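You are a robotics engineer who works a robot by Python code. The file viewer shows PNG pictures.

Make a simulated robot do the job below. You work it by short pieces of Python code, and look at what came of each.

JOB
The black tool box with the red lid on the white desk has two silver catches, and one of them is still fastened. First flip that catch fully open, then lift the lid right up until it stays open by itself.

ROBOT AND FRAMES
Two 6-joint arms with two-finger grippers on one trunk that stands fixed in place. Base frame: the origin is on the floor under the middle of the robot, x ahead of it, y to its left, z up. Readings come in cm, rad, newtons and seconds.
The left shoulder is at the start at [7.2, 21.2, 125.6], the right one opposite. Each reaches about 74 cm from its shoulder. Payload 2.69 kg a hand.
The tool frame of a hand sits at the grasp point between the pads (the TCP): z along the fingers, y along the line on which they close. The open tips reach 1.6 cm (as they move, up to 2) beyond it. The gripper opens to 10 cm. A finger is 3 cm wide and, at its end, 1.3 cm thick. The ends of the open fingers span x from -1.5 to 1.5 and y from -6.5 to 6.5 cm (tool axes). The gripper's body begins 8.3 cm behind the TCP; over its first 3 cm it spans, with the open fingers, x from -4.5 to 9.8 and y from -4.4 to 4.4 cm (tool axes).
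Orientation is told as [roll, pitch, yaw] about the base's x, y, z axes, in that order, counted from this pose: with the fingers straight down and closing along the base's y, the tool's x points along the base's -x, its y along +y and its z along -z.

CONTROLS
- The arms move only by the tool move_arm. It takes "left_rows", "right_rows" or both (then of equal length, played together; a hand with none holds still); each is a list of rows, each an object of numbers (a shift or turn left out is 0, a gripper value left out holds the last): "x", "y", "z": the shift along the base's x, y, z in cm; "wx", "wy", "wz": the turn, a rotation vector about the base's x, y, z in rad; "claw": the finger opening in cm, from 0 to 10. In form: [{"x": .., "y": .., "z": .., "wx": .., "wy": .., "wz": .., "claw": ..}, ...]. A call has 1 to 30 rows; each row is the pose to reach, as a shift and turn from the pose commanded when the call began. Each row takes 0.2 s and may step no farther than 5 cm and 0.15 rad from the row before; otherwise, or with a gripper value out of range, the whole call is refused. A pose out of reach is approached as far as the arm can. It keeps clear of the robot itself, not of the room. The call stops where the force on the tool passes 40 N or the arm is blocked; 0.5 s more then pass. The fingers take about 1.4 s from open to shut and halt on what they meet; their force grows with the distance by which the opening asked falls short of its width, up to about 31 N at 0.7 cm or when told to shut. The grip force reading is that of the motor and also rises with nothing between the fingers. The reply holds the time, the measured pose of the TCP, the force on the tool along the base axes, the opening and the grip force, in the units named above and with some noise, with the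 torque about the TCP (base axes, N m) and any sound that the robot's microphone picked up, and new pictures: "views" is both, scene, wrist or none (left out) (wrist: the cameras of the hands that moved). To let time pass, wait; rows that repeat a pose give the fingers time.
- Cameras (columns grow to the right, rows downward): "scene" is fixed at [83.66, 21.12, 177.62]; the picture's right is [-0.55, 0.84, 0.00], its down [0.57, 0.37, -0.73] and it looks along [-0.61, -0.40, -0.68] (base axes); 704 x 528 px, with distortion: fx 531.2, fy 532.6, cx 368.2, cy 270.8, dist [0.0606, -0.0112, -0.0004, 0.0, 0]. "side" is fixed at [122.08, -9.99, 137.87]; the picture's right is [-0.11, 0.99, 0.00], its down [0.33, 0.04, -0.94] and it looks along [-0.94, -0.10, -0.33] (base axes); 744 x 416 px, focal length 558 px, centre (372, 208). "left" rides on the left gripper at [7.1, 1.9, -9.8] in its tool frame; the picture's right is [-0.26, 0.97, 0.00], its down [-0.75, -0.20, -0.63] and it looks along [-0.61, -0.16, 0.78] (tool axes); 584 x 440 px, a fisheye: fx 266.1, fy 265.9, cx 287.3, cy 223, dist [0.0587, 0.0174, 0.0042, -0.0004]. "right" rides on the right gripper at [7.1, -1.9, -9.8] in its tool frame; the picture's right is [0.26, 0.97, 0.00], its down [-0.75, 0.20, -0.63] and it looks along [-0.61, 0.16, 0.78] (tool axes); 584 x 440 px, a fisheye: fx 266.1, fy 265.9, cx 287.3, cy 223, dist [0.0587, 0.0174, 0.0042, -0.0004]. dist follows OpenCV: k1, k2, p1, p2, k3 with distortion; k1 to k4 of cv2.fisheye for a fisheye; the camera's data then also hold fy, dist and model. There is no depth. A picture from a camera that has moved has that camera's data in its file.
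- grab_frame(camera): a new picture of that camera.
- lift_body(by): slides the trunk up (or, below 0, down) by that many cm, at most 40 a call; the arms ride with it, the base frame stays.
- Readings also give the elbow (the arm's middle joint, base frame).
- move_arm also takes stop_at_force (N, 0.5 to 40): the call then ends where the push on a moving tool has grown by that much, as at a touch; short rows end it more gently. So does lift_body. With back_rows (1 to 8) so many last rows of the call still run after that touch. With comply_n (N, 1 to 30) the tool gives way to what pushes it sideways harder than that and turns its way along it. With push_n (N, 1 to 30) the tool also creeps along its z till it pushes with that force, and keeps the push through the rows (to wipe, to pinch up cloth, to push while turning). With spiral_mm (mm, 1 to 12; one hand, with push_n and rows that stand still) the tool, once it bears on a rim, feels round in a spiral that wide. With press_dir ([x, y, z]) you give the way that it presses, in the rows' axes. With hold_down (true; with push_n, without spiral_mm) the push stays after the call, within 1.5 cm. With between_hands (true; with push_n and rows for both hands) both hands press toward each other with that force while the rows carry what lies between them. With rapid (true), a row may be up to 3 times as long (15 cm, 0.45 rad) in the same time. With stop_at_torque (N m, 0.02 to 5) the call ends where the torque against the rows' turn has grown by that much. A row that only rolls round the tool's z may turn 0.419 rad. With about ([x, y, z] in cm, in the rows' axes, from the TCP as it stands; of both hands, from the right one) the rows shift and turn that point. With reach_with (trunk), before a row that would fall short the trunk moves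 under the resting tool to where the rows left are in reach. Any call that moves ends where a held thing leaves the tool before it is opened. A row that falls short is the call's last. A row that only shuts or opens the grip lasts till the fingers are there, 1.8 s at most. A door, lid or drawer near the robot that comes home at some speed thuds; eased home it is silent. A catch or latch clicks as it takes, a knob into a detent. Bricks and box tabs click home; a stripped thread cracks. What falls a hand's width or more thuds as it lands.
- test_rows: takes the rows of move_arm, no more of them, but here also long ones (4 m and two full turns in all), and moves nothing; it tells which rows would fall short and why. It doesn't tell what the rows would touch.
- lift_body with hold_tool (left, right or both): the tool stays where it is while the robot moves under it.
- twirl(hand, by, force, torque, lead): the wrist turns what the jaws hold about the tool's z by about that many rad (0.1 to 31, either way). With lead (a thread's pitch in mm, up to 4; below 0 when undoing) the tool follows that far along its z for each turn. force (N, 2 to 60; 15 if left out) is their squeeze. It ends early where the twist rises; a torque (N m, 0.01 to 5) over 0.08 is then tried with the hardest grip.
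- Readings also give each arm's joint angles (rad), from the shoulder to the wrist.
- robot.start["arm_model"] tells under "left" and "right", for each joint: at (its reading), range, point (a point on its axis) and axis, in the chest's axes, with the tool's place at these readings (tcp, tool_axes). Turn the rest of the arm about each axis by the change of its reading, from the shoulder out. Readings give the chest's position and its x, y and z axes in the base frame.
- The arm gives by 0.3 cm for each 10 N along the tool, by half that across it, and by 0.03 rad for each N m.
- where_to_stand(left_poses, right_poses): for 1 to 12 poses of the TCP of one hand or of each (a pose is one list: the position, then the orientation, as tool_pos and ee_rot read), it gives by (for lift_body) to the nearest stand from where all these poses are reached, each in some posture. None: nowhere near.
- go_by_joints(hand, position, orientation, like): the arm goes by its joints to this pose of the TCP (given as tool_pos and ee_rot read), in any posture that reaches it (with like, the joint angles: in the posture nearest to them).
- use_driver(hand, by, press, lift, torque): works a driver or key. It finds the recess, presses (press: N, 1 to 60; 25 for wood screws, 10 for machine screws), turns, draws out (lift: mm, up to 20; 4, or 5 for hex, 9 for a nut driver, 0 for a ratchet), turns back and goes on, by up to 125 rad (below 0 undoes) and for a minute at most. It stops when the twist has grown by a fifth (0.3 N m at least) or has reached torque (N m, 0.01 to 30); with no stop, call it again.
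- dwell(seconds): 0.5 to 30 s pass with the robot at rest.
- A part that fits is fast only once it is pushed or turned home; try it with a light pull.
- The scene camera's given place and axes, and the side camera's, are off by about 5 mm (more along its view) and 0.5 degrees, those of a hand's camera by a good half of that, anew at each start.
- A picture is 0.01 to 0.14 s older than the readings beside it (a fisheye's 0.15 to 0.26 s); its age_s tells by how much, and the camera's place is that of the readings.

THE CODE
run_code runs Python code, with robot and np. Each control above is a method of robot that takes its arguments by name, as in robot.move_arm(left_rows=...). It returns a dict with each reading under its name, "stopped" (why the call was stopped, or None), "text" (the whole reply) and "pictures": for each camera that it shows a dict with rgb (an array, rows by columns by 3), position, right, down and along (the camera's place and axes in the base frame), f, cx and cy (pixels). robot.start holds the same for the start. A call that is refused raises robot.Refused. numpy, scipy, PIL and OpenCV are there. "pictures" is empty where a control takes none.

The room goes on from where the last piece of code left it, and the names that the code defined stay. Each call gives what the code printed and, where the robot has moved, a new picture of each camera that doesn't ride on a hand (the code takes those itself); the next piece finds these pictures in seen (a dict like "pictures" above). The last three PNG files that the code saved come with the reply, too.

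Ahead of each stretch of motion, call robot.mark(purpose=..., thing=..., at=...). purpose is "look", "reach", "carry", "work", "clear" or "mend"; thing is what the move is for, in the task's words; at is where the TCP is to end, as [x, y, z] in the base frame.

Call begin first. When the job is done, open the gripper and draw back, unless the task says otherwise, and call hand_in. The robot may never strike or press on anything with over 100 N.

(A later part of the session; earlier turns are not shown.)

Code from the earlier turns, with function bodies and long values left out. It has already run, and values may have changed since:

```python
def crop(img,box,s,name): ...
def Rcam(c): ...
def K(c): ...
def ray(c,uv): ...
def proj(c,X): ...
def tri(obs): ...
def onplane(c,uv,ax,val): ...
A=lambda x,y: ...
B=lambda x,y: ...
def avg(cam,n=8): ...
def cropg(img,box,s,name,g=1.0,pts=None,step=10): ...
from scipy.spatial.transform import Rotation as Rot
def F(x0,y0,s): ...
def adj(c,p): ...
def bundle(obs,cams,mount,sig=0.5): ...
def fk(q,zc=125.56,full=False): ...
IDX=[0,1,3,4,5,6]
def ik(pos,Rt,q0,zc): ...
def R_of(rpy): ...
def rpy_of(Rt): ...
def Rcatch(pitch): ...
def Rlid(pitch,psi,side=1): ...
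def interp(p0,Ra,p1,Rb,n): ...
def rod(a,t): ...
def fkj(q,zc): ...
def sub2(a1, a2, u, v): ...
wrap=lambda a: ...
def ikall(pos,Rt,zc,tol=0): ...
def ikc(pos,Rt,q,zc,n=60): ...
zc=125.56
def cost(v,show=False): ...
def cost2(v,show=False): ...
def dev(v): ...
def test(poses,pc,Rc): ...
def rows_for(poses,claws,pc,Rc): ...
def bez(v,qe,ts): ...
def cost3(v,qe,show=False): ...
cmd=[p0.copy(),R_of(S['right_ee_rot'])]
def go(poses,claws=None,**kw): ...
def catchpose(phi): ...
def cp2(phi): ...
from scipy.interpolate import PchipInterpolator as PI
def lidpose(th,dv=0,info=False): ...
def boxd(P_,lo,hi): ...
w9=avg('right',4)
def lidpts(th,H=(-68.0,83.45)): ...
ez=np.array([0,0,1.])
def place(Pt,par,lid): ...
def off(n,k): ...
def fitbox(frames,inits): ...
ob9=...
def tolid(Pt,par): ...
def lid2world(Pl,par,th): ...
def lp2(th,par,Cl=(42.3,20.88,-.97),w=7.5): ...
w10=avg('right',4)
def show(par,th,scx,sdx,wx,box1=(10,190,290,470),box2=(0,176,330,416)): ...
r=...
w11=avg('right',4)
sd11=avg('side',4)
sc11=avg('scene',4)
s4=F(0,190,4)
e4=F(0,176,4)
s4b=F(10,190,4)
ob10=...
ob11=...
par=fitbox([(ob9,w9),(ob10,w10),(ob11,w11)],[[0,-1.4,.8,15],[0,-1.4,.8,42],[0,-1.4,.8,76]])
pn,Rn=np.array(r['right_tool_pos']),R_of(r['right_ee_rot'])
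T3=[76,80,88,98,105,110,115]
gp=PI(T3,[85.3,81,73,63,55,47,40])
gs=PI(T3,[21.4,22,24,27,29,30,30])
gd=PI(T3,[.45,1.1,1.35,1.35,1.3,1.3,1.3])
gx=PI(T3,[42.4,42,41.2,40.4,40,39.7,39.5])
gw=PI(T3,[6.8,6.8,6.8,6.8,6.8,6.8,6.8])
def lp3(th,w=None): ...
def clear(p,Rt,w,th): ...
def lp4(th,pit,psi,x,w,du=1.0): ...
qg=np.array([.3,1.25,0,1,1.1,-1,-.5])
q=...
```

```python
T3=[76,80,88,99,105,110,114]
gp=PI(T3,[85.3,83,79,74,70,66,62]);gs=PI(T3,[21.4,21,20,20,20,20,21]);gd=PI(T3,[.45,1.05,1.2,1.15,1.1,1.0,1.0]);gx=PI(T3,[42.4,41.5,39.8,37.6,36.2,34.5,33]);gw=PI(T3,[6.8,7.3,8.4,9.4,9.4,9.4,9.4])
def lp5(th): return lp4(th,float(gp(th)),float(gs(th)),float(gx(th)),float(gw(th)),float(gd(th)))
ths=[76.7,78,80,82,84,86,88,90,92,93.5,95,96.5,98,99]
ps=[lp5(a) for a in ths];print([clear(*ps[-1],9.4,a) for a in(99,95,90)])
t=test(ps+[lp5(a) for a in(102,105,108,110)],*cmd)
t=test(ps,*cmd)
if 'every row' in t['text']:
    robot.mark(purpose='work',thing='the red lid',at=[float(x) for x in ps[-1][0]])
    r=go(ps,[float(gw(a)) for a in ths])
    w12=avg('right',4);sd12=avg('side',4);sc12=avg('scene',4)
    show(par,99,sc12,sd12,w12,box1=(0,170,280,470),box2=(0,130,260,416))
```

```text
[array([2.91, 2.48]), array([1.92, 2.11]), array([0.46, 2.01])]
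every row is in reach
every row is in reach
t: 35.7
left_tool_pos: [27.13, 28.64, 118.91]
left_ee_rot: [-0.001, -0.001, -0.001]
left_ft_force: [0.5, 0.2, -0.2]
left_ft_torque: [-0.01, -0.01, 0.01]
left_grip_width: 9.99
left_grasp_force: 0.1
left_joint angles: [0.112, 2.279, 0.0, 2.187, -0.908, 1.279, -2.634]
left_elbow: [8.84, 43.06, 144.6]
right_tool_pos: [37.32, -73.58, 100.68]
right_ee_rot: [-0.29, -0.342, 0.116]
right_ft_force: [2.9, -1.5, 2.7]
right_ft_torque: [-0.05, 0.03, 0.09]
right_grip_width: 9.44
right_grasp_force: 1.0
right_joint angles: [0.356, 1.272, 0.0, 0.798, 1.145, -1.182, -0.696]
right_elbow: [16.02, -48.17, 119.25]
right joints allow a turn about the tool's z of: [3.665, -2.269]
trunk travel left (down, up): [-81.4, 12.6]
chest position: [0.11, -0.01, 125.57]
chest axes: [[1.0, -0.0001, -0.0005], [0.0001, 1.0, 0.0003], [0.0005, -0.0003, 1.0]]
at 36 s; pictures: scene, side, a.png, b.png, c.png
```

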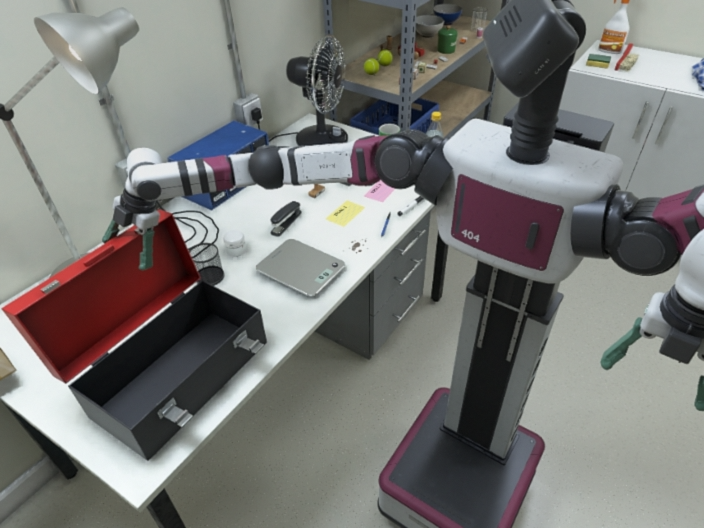

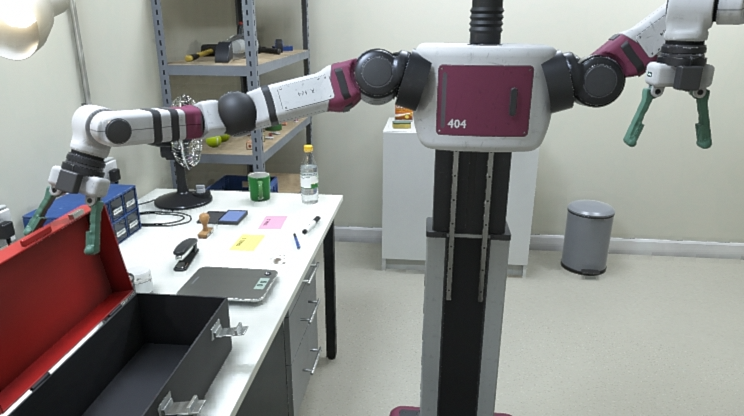

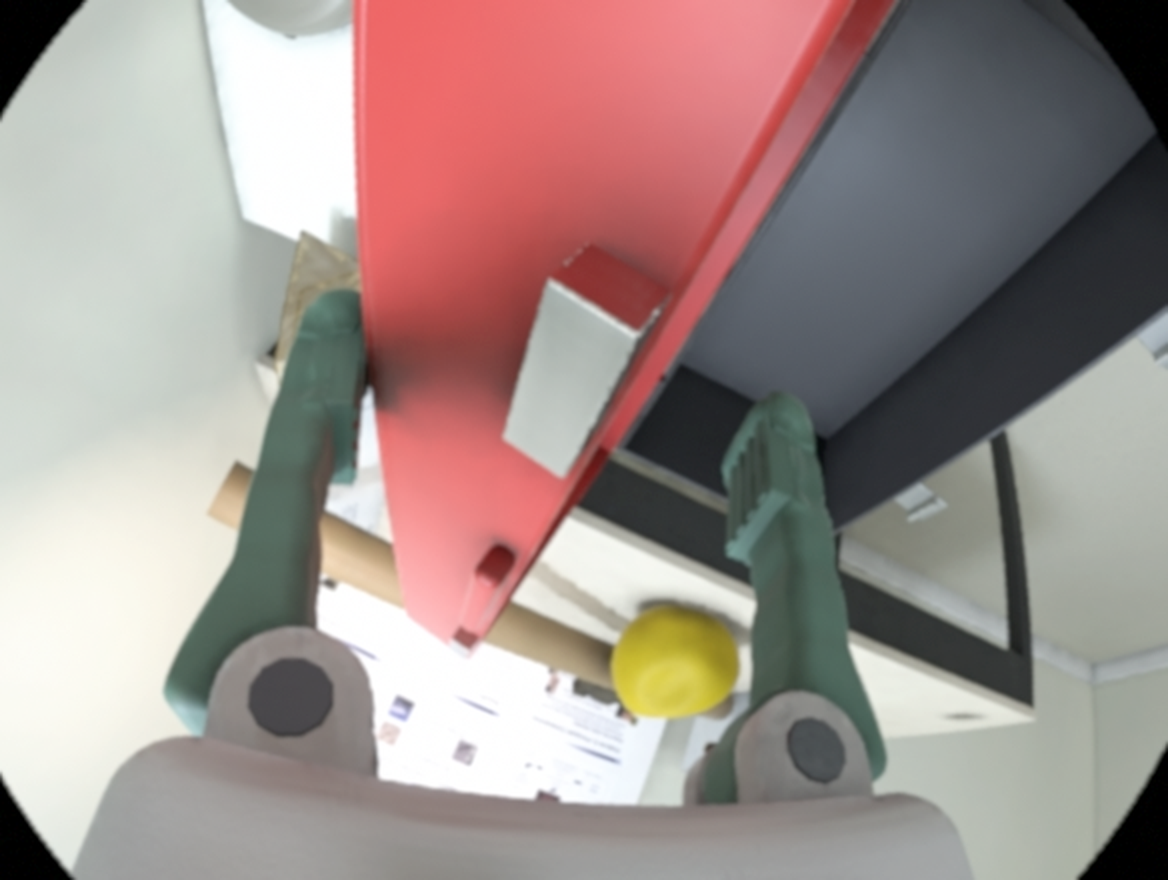

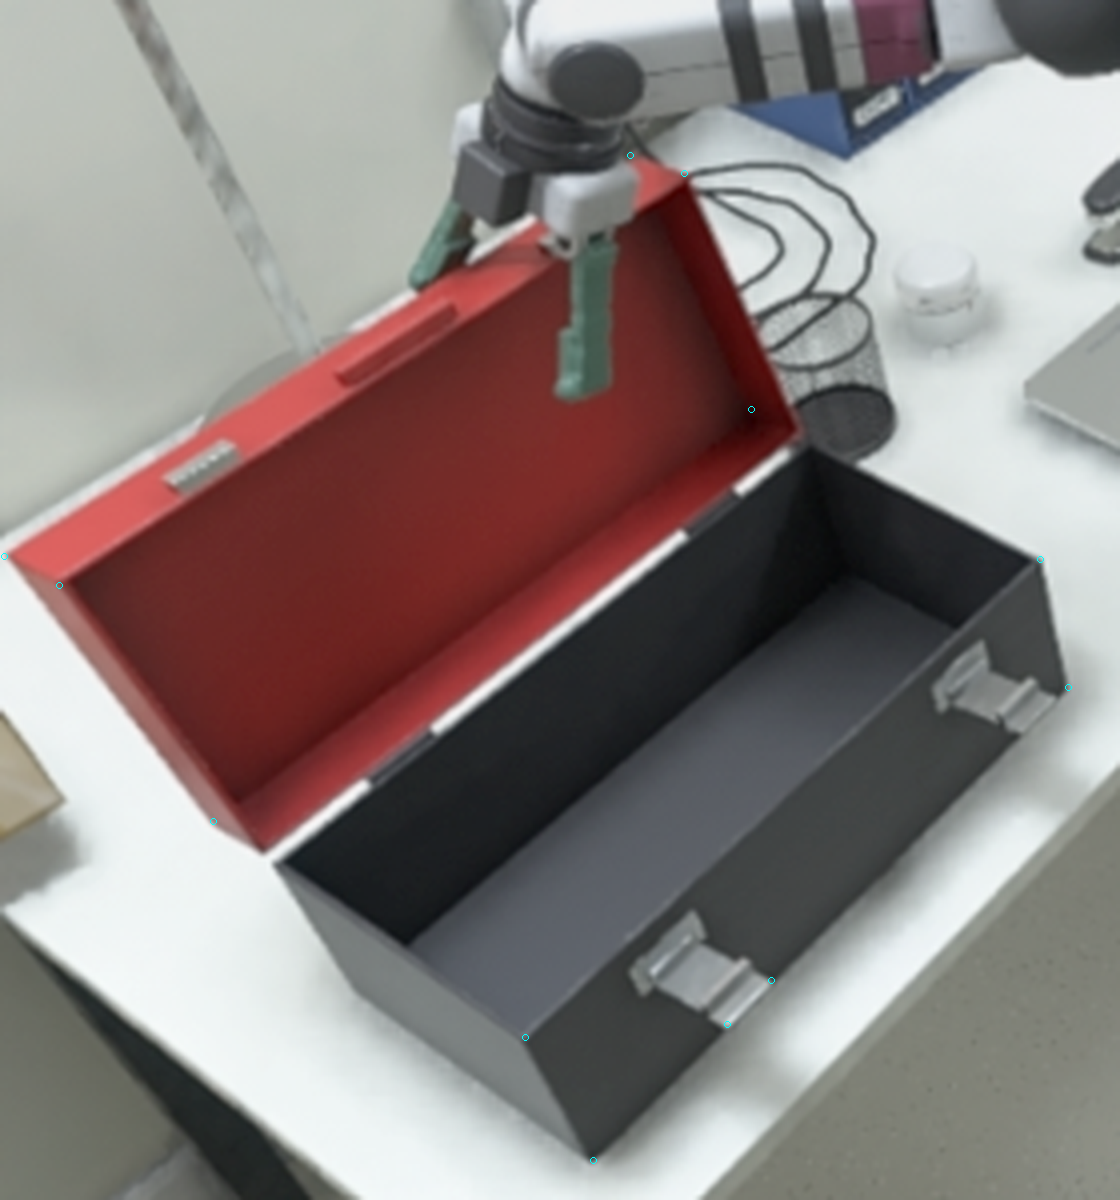

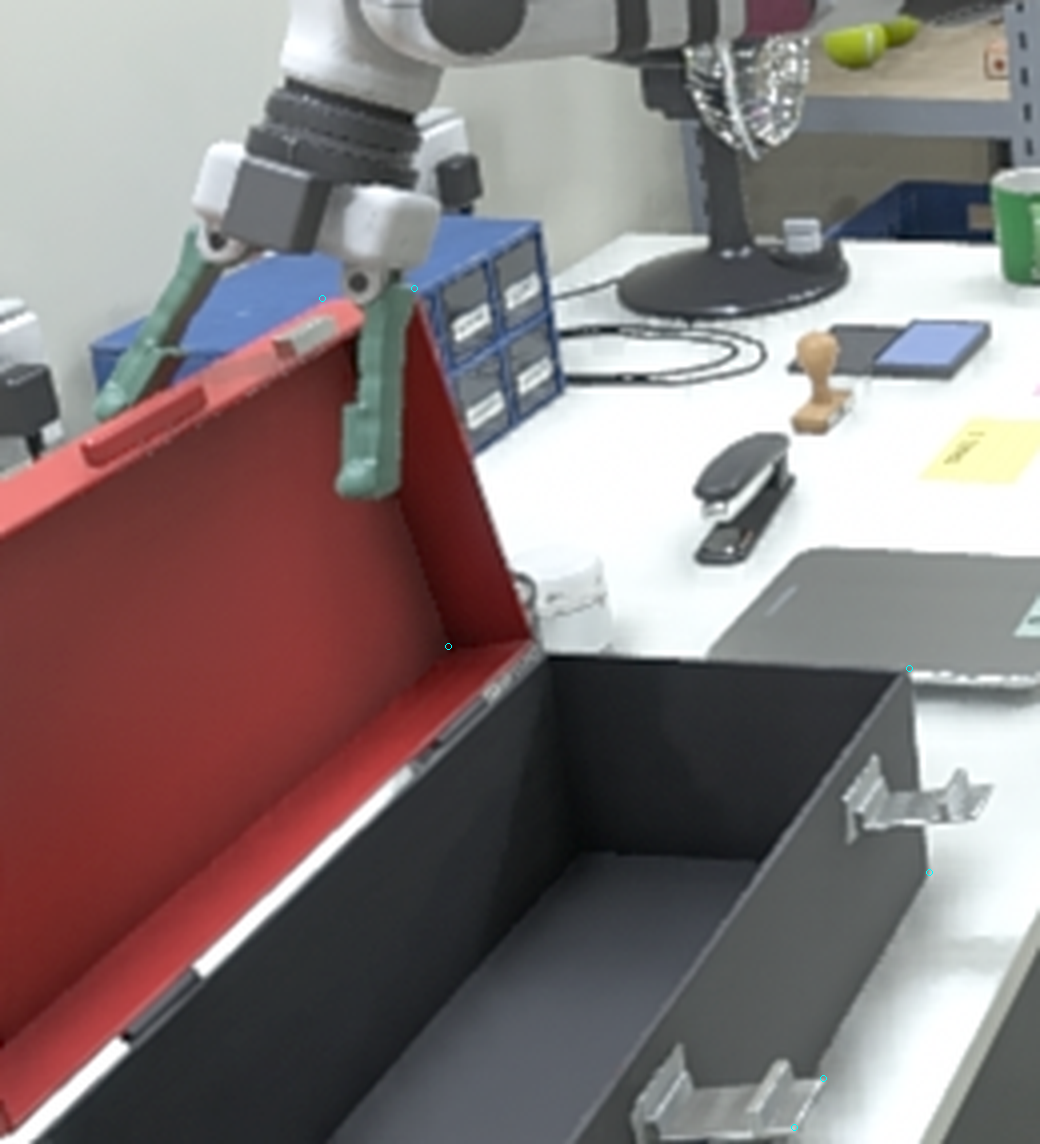

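```python
T3=[99,103,107,111,115]
gp=PI(T3,[74,71.5,68.5,64,58]);gs=PI(T3,[20,20,20,20,21]);gd=PI(T3,[1.15,.85,.65,.55,.5]);gx=PI(T3,[37.6,37,36,34.8,33.5]);gw=PI(T3,[9.4,9.4,9.4,9.4,9.4])
for th in(105,106,107,108):print(th,[clear(*lp5(th),9.4,a) for a in(th,103,99.5)])
ths=[99.7,100.7,102,103.3,104.6,105.8,106.7,107.2]
ps=[lp5(a) for a in ths]
t=test(ps,*cmd)
if 'every row' in t['text'] and clear(*ps[-1],9.4,99.5).min()>-.3:
    robot.mark(purpose='work',thing='the red lid',at=[float(x) for x in ps[-1][0]])
    r=go(ps)
    w13=avg('right',4);sd13=avg('side',4);sc13=avg('scene',4)
    show(par,107,sc13,sd13,w13,box1=(0,170,280,470),box2=(0,130,260,416))
```

```text
105 [array([2.  , 2.25]), array([1.55, 1.73]), array([0.75, 1.36])]
106 [array([1.81, 2.21]), array([1.14, 1.43]), array([0.35, 1.19])]
107 [array([1.6 , 2.17]), array([0.72, 1.12]), array([-0.06,  0.99])]
108 [array([1.36, 2.14]), array([0.28, 0.82]), array([-0.48,  0.77])]
every row is in reach
t: 37.8
left_tool_pos: [27.09, 28.67, 118.92]
left_ee_rot: [-0.001, -0.001, -0.001]
left_ft_force: [-0.3, -0.1, -0.6]
left_ft_torque: [-0.02, -0.01, -0.01]
left_grip_width: 9.99
left_grasp_force: 0.0
left_joint angles: [0.112, 2.278, 0.0, 2.187, -0.908, 1.279, -2.634]
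left_elbow: [8.84, 43.06, 144.6]
right_tool_pos: [35.75, -76.28, 99.42]
right_ee_rot: [-0.391, -0.328, 0.152]
right_ft_force: [0.4, 0.1, 0.1]
right_ft_torque: [0.03, 0.04, 0.02]
right_grip_width: 9.38
right_grasp_force: 0.1
right_joint angles: [0.347, 1.25, 0.0, 0.702, 1.101, -1.061, -0.789]
right_elbow: [15.91, -47.93, 118.32]
right joints allow a turn about the tool's z of: [3.665, -2.269]
trunk travel left (down, up): [-81.4, 12.6]
chest position: [0.08, 0.01, 125.57]
chest axes: [[1.0, -0.0001, -0.0002], [0.0001, 1.0, 0.0001], [0.0002, -0.0001, 1.0]]
at 38 s; pictures: scene, side, a.png, b.png, c.png
```

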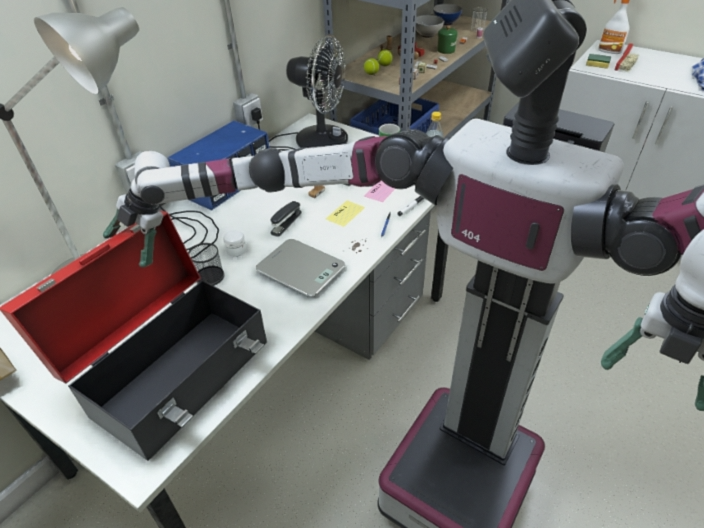

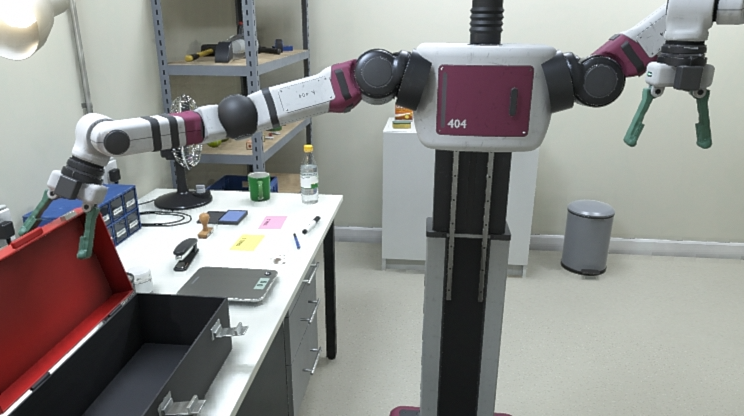

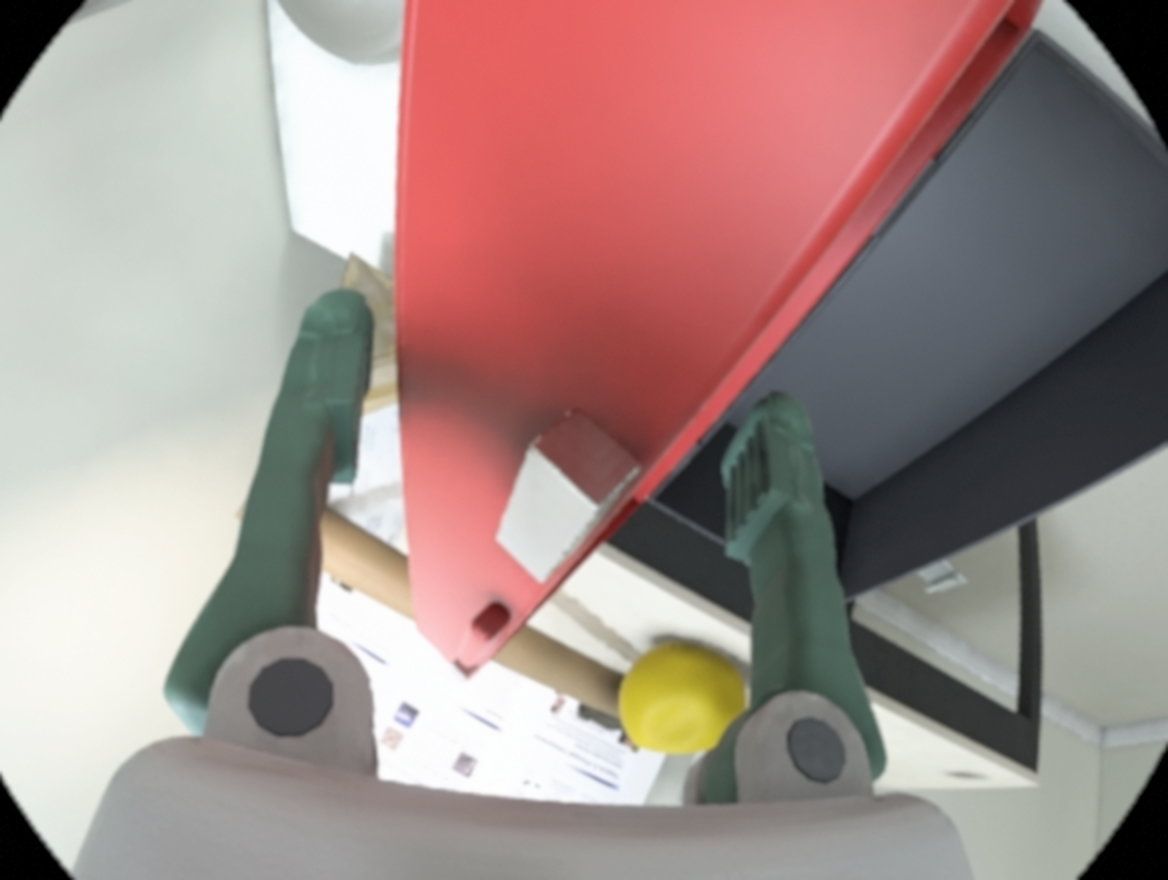

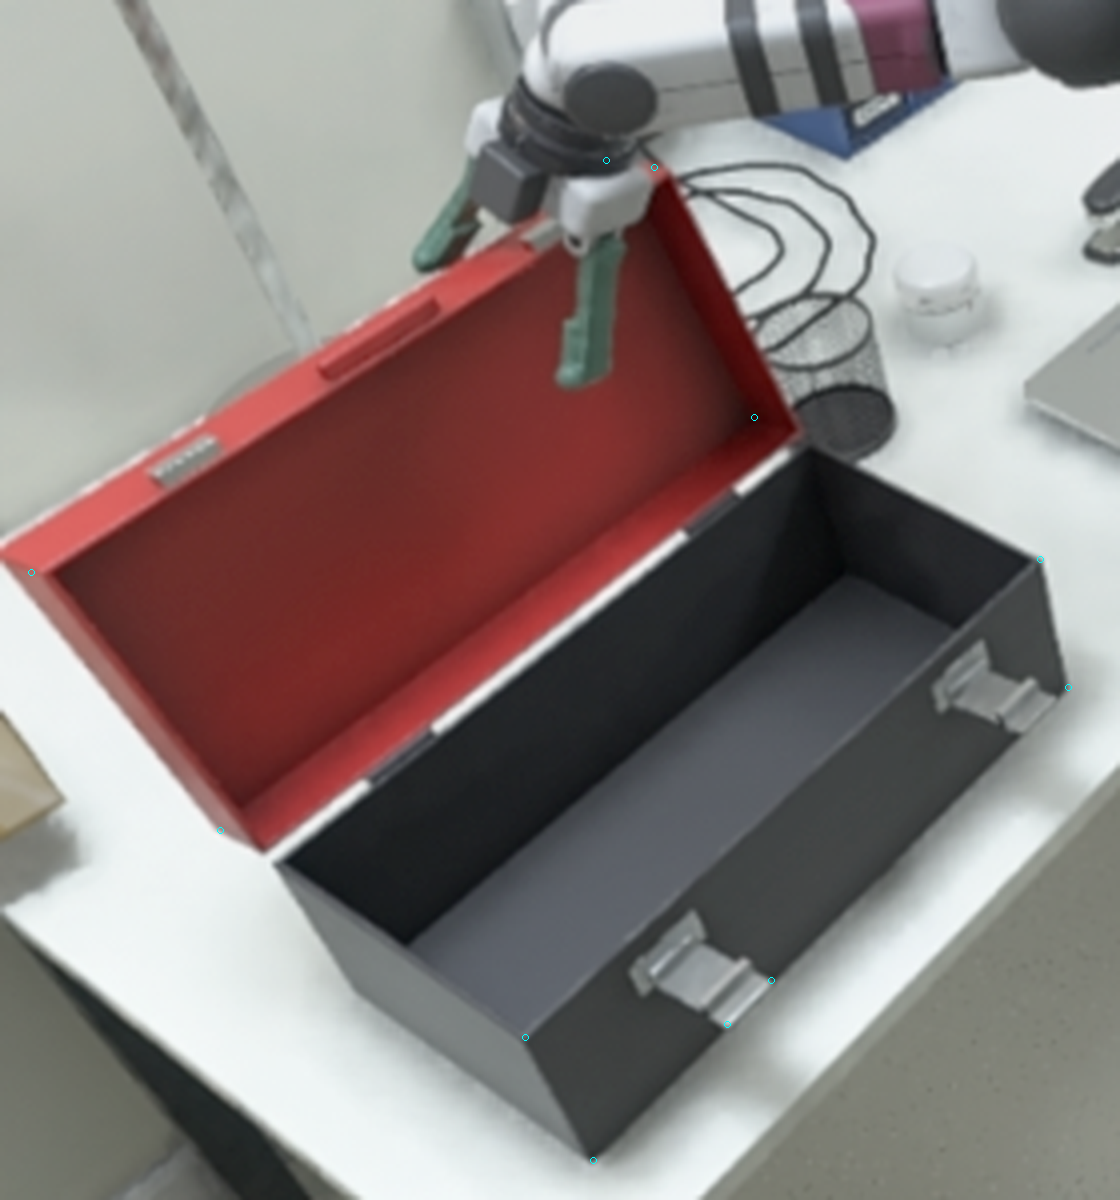

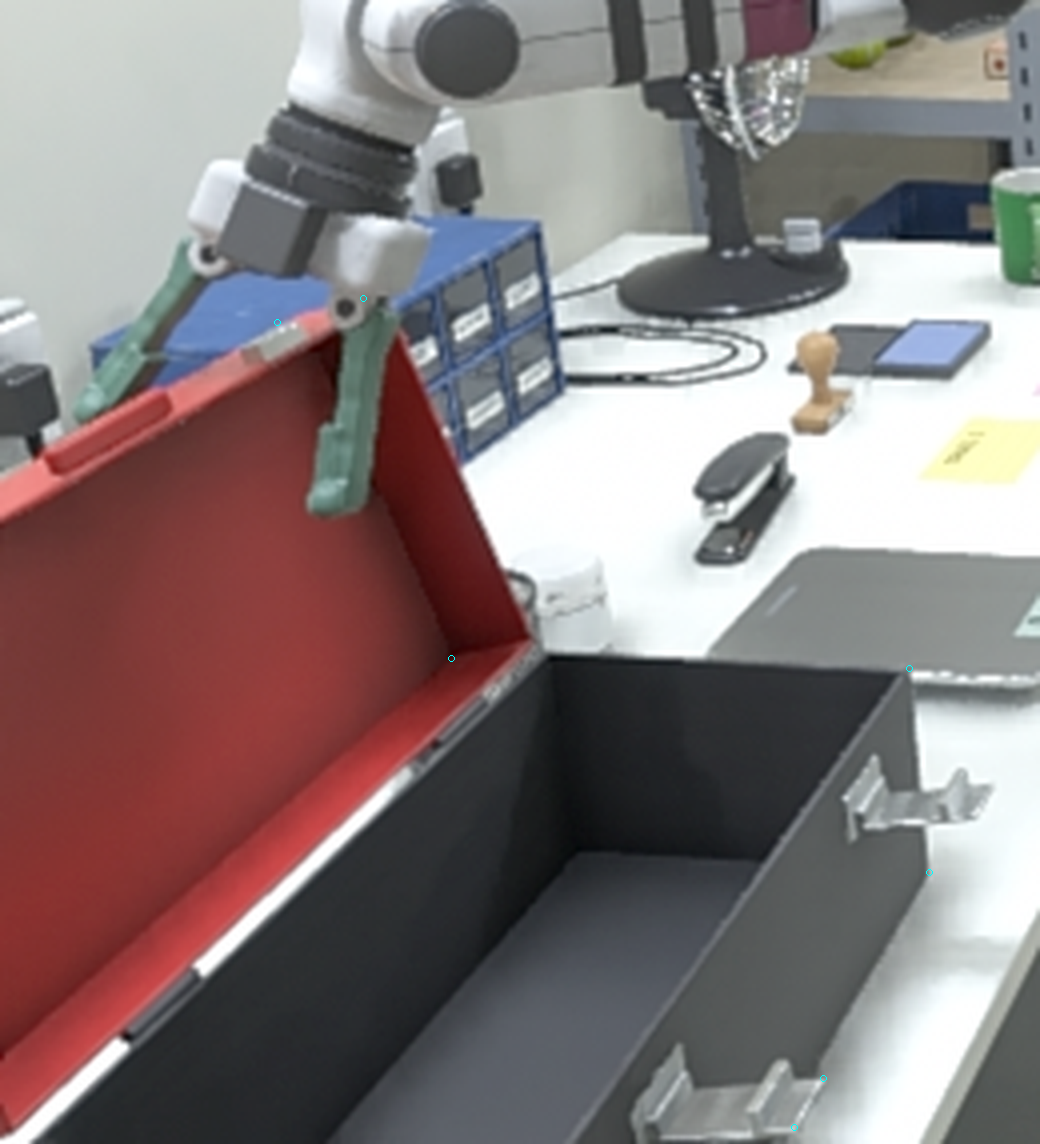

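```python
pa,Ra=cmd;zt=Ra[:,2]
sp=PI([0,.3,.55,1],np.array([pa,pa-4*zt+[0,.2,0],pa-8.5*zt+[0,1.8,0],[34,-60,108.5]]))
ps=[(sp(t),Ra) for t in (.07,.17,.3,.42,.54,.65,.76,.87,.96,1)]
p_=np.r_[par[:3],103,par[4:]]
for p,Rt in ps:
    Q=np.array([tolid(p+Rt@np.array([x,-5.42,1.0]),p_) for x in(-.85,.85)])
    print(p,clear(p,Rt,9.4,103),round(boxd(Q,np.array([24.3,0,0]),np.array([62,19.95,5.04]))-.65,2))
t=test(ps,*cmd)
if 'every row' in t['text']:
    robot.mark(purpose='clear',thing='the red lid',at=[34,-60,108.5])
    r=go(ps,[10]*len(ps))
    w14=avg('right',4);sd14=avg('side',4);sc14=avg('scene',4)
    show(par,103,sc14,sd14,w14,box1=(0,170,280,470),box2=(0,130,260,416))
```

```text
[ 35.47 -75.87 100.24] [0.96 1.79] 1.09
[ 35.02 -75.38 101.37] [1.71 3.05] 0.85
[ 34.37 -74.47 103.03] [2.97 5.02] 1.49
[ 33.46 -73.24 105.13] [4.65 7.59] 3.26
[ 32.81 -71.49 106.89] [ 6.76 10.04] 4.58
[ 32.82 -69.49 107.51] [ 8.85 11.24] 4.79
[ 32.93 -67.   108.01] [11.39 12.6 ] 5.61
[ 33.24 -64.04 108.35] [14.34 14.41] 7.36
[ 33.71 -61.31 108.49] [17.03 16.24] 9.38
[ 34.  -60.  108.5] [18.3  17.17] 10.42
right hand would fall short: row 6, 7, 8, 9, 10 (row 6: the arm can't take that pose from this posture; short by 1.9 cm and 0.0 rad; the last pose is in reach with the trunk moved by 10.0 cm; with reach_with the robot looks for a place from which the rows are in reach)
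at 38 s; pictures: scene, side
```

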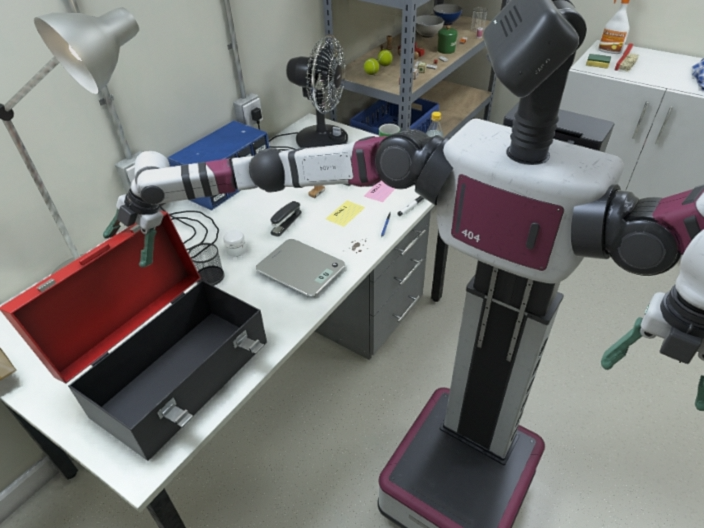

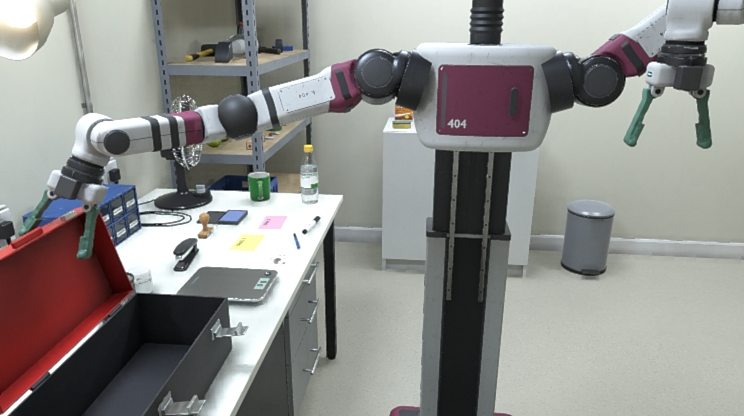

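```python
pe=np.array([40,-58,106.]);Re=Rlid(48,14,-1);wv=Rot.from_matrix(Re@Ra.T).as_rotvec()
sp=PI([0,.3,.55,1],np.array([pa,[35.6,-74.6,102.9],[36.5,-70.8,105.5],pe]));fr=PI([0,.3,1],[0,.08,1])
ps=[(sp(t),Rot.from_rotvec(wv*fr(t)).as_matrix()@Ra) for t in (.07,.17,.3,.42,.54,.65,.76,.87,.96,1)]
q=np.array(r['right_joint angles']);mn=9
for p,Rt in ps:
    Q=np.array([tolid(p+Rt@np.array([x,-5.42,1.0]),p_) for x in(-.85,.85)]);q,e,m=ikc(p,Rt,q,zc)
    c=np.r_[clear(p,Rt,9.4,103),boxd(Q,np.array([24.3,0,0]),np.array([62,19.95,5.04]))-.65];mn=min(mn,c.min());print(p,c,q[IDX],round(e,2))
t=test(ps,*cmd)
if 'every row' in t['text'] and mn>.6:
    robot.mark(purpose='clear',thing='the red lid',at=[float(x) for x in pe])
    r=go(ps,[10]*len(ps))
    w14=avg('right',4);sd14=avg('side',4);sc14=avg('scene',4)
    show(par,103,sc14,sd14,w14,box1=(0,170,280,470),box2=(0,130,260,416))
```

```text
[ 35.67 -75.94 100.34] [0.91 1.88 1.15] [ 0.27  1.28  0.83  1.1  -1.07 -0.69] 0.01
[ 35.61 -75.49 101.47] [1.57 3.11 1.01] [ 0.19  1.32  0.94  1.13 -1.08 -0.6 ] 0.0
[ 35.6 -74.6 102.9] [2.68 4.8  1.55] [ 0.09  1.38  1.09  1.15 -1.07 -0.47] 0.01
[ 35.88 -73.15 104.41] [4.32 6.9  2.82] [-0.02  1.45  1.25  1.15 -1.06 -0.32] 0.01
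[ 36.45 -70.99 105.47] [6.48 9.12 3.57] [-0.12  1.51  1.42  1.1  -1.05 -0.13] 0.0
[ 37.05 -68.66 105.69] [ 8.57 10.55  3.76] [-0.18  1.52  1.57  0.99 -1.09  0.04] 0.0
[ 37.81 -65.82 105.85] [11.09 12.79  5.31] [-0.16  1.47  1.71  0.84 -1.22  0.16] 0.0
[ 38.73 -62.5  105.96] [14.01 15.83  8.07] [-0.06  1.33  1.83  0.65 -1.45  0.19] 0.0
[ 39.59 -59.45 106.  ] [16.67 18.85 10.94] [ 0.06  1.15  1.9   0.44 -1.67  0.12] 0.0
[ 40. -58. 106.] [17.93 20.34 12.36] [ 0.11  1.05  1.92  0.33 -1.76  0.07] 0.0
every row is in reach
t: 40.2
left_tool_pos: [27.11, 28.69, 118.91]
left_ee_rot: [-0.001, -0.001, -0.001]
left_ft_force: [-0.6, 0.1, 1.0]
left_ft_torque: [0.03, 0.0, -0.01]
left_grip_width: 9.99
left_grasp_force: 0.1
left_joint angles: [0.112, 2.279, 0.0, 2.187, -0.906, 1.279, -2.634]
left_elbow: [8.84, 43.06, 144.6]
right_tool_pos: [40.0, -58.13, 105.89]
right_ee_rot: [-0.744, -0.187, 0.172]
right_ft_force: [-0.1, 0.7, 0.3]
right_ft_torque: [-0.01, 0.0, -0.01]
right_grip_width: 10.0
right_grasp_force: 0.0
right_joint angles: [0.091, 1.073, 0.0, 1.927, 0.353, -1.735, 0.084]
right_elbow: [11.8, -46.42, 112.1]
right joints allow a turn about the tool's z of: [2.793, -2.967]
trunk travel left (down, up): [-81.4, 12.6]
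chest position: [0.1, 0.04, 125.57]
chest axes: [[1.0, 0.0002, -0.0004], [-0.0002, 1.0, -0.0001], [0.0004, 0.0001, 1.0]]
at 40 s; pictures: scene, side, a.png, b.png, c.png
```

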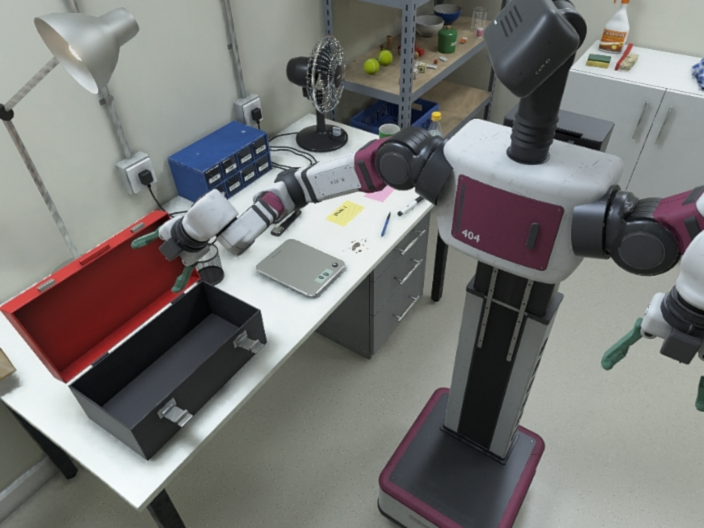

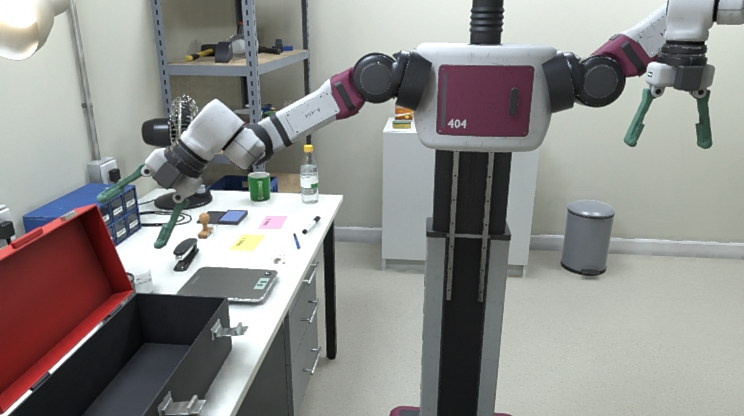

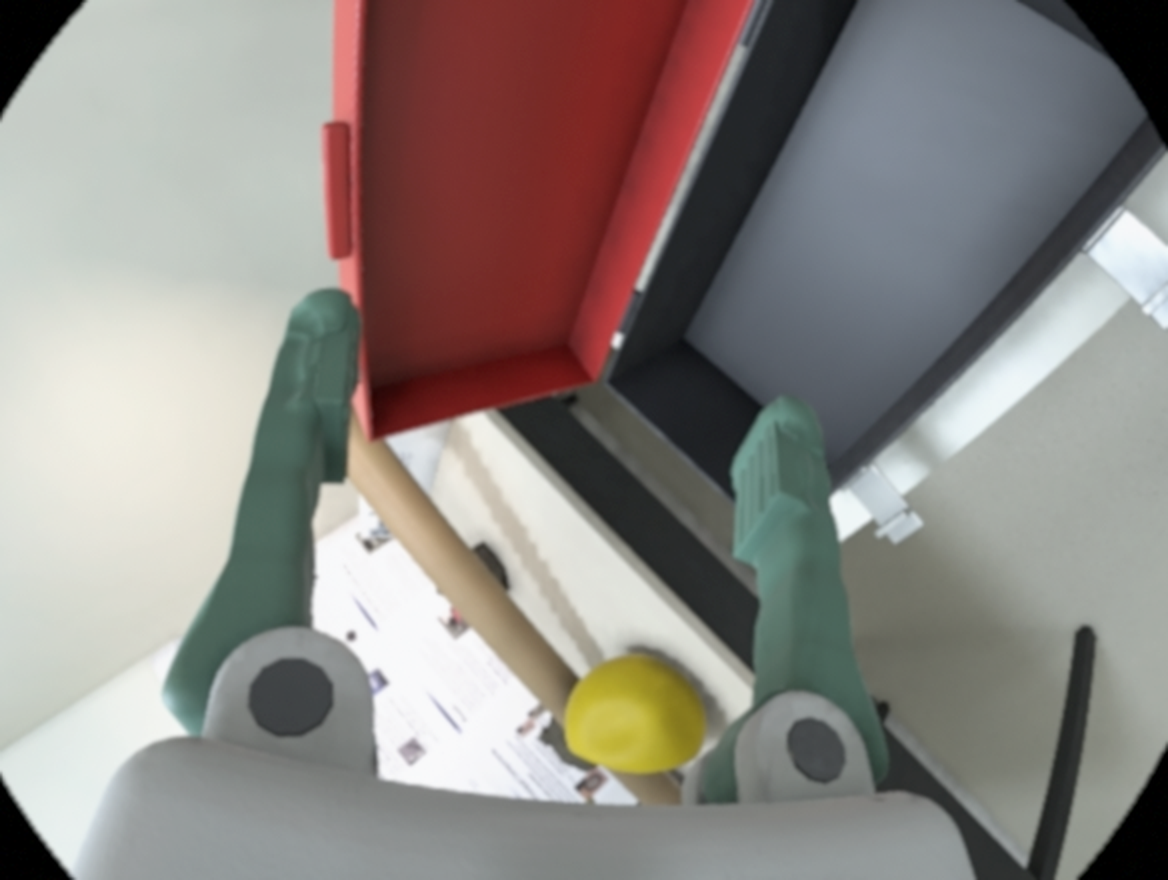

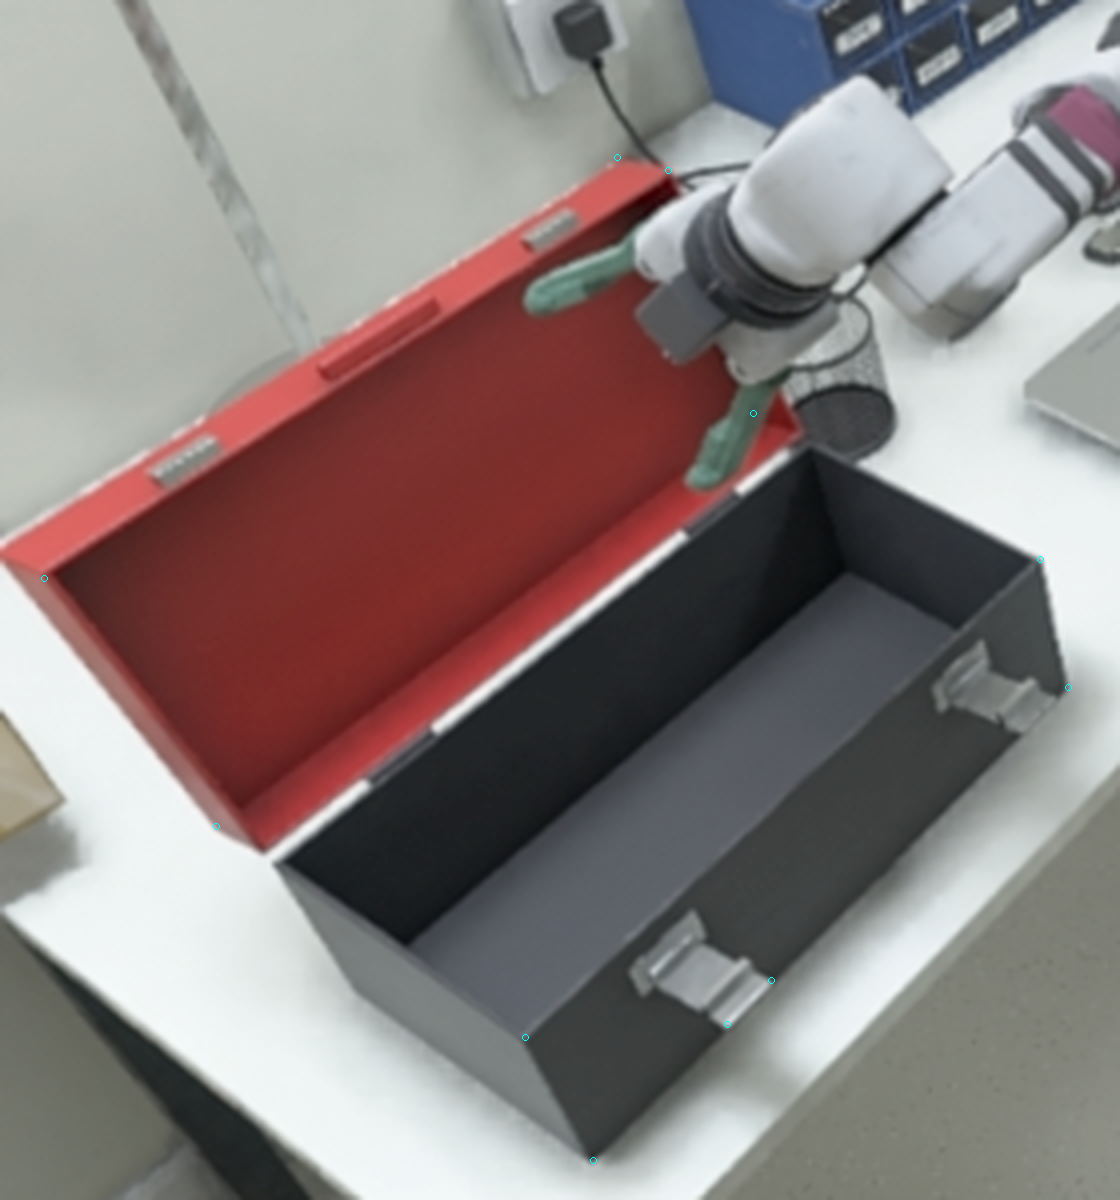

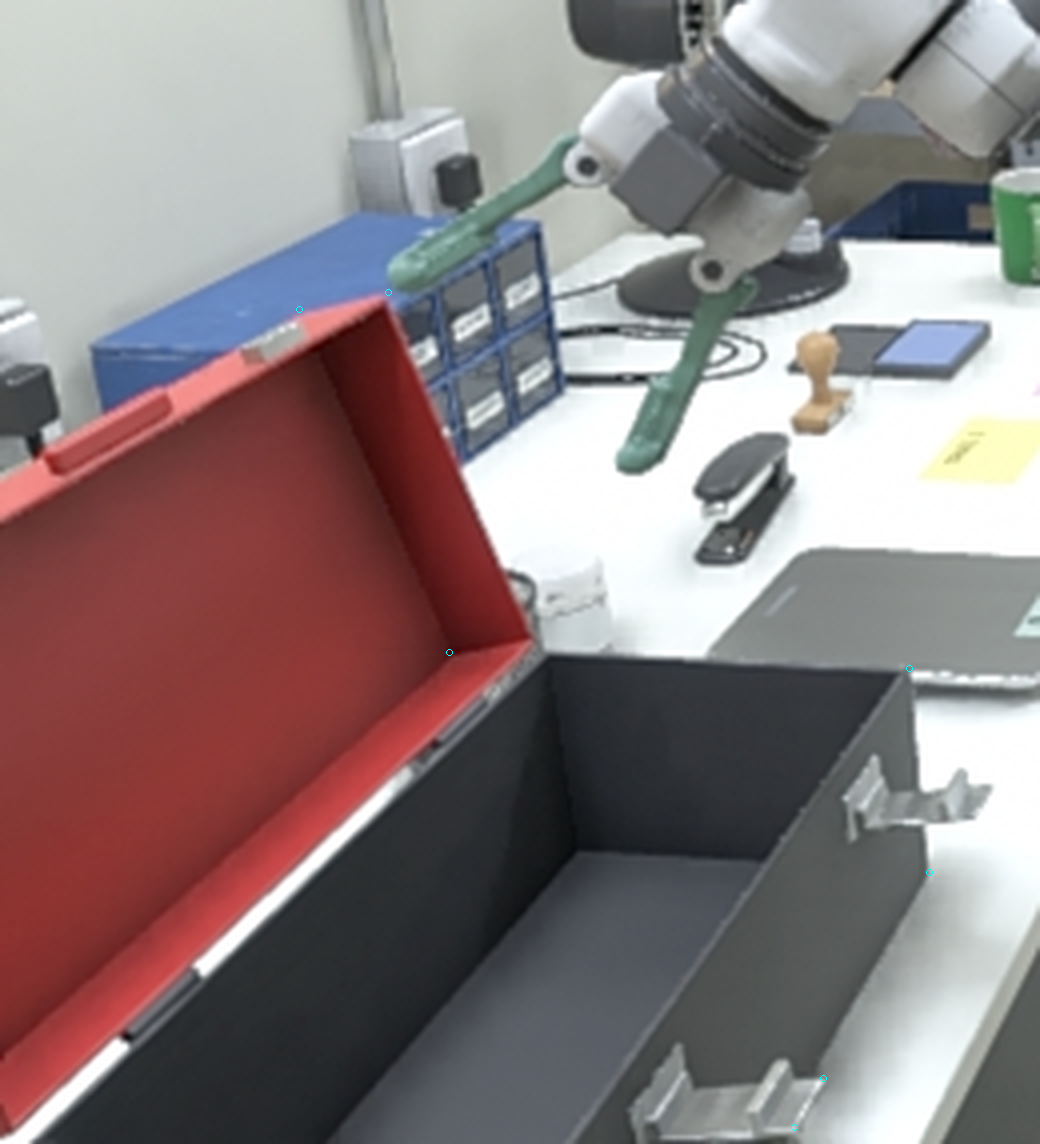

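Request:
hand_in()

```text
Handed in.
```

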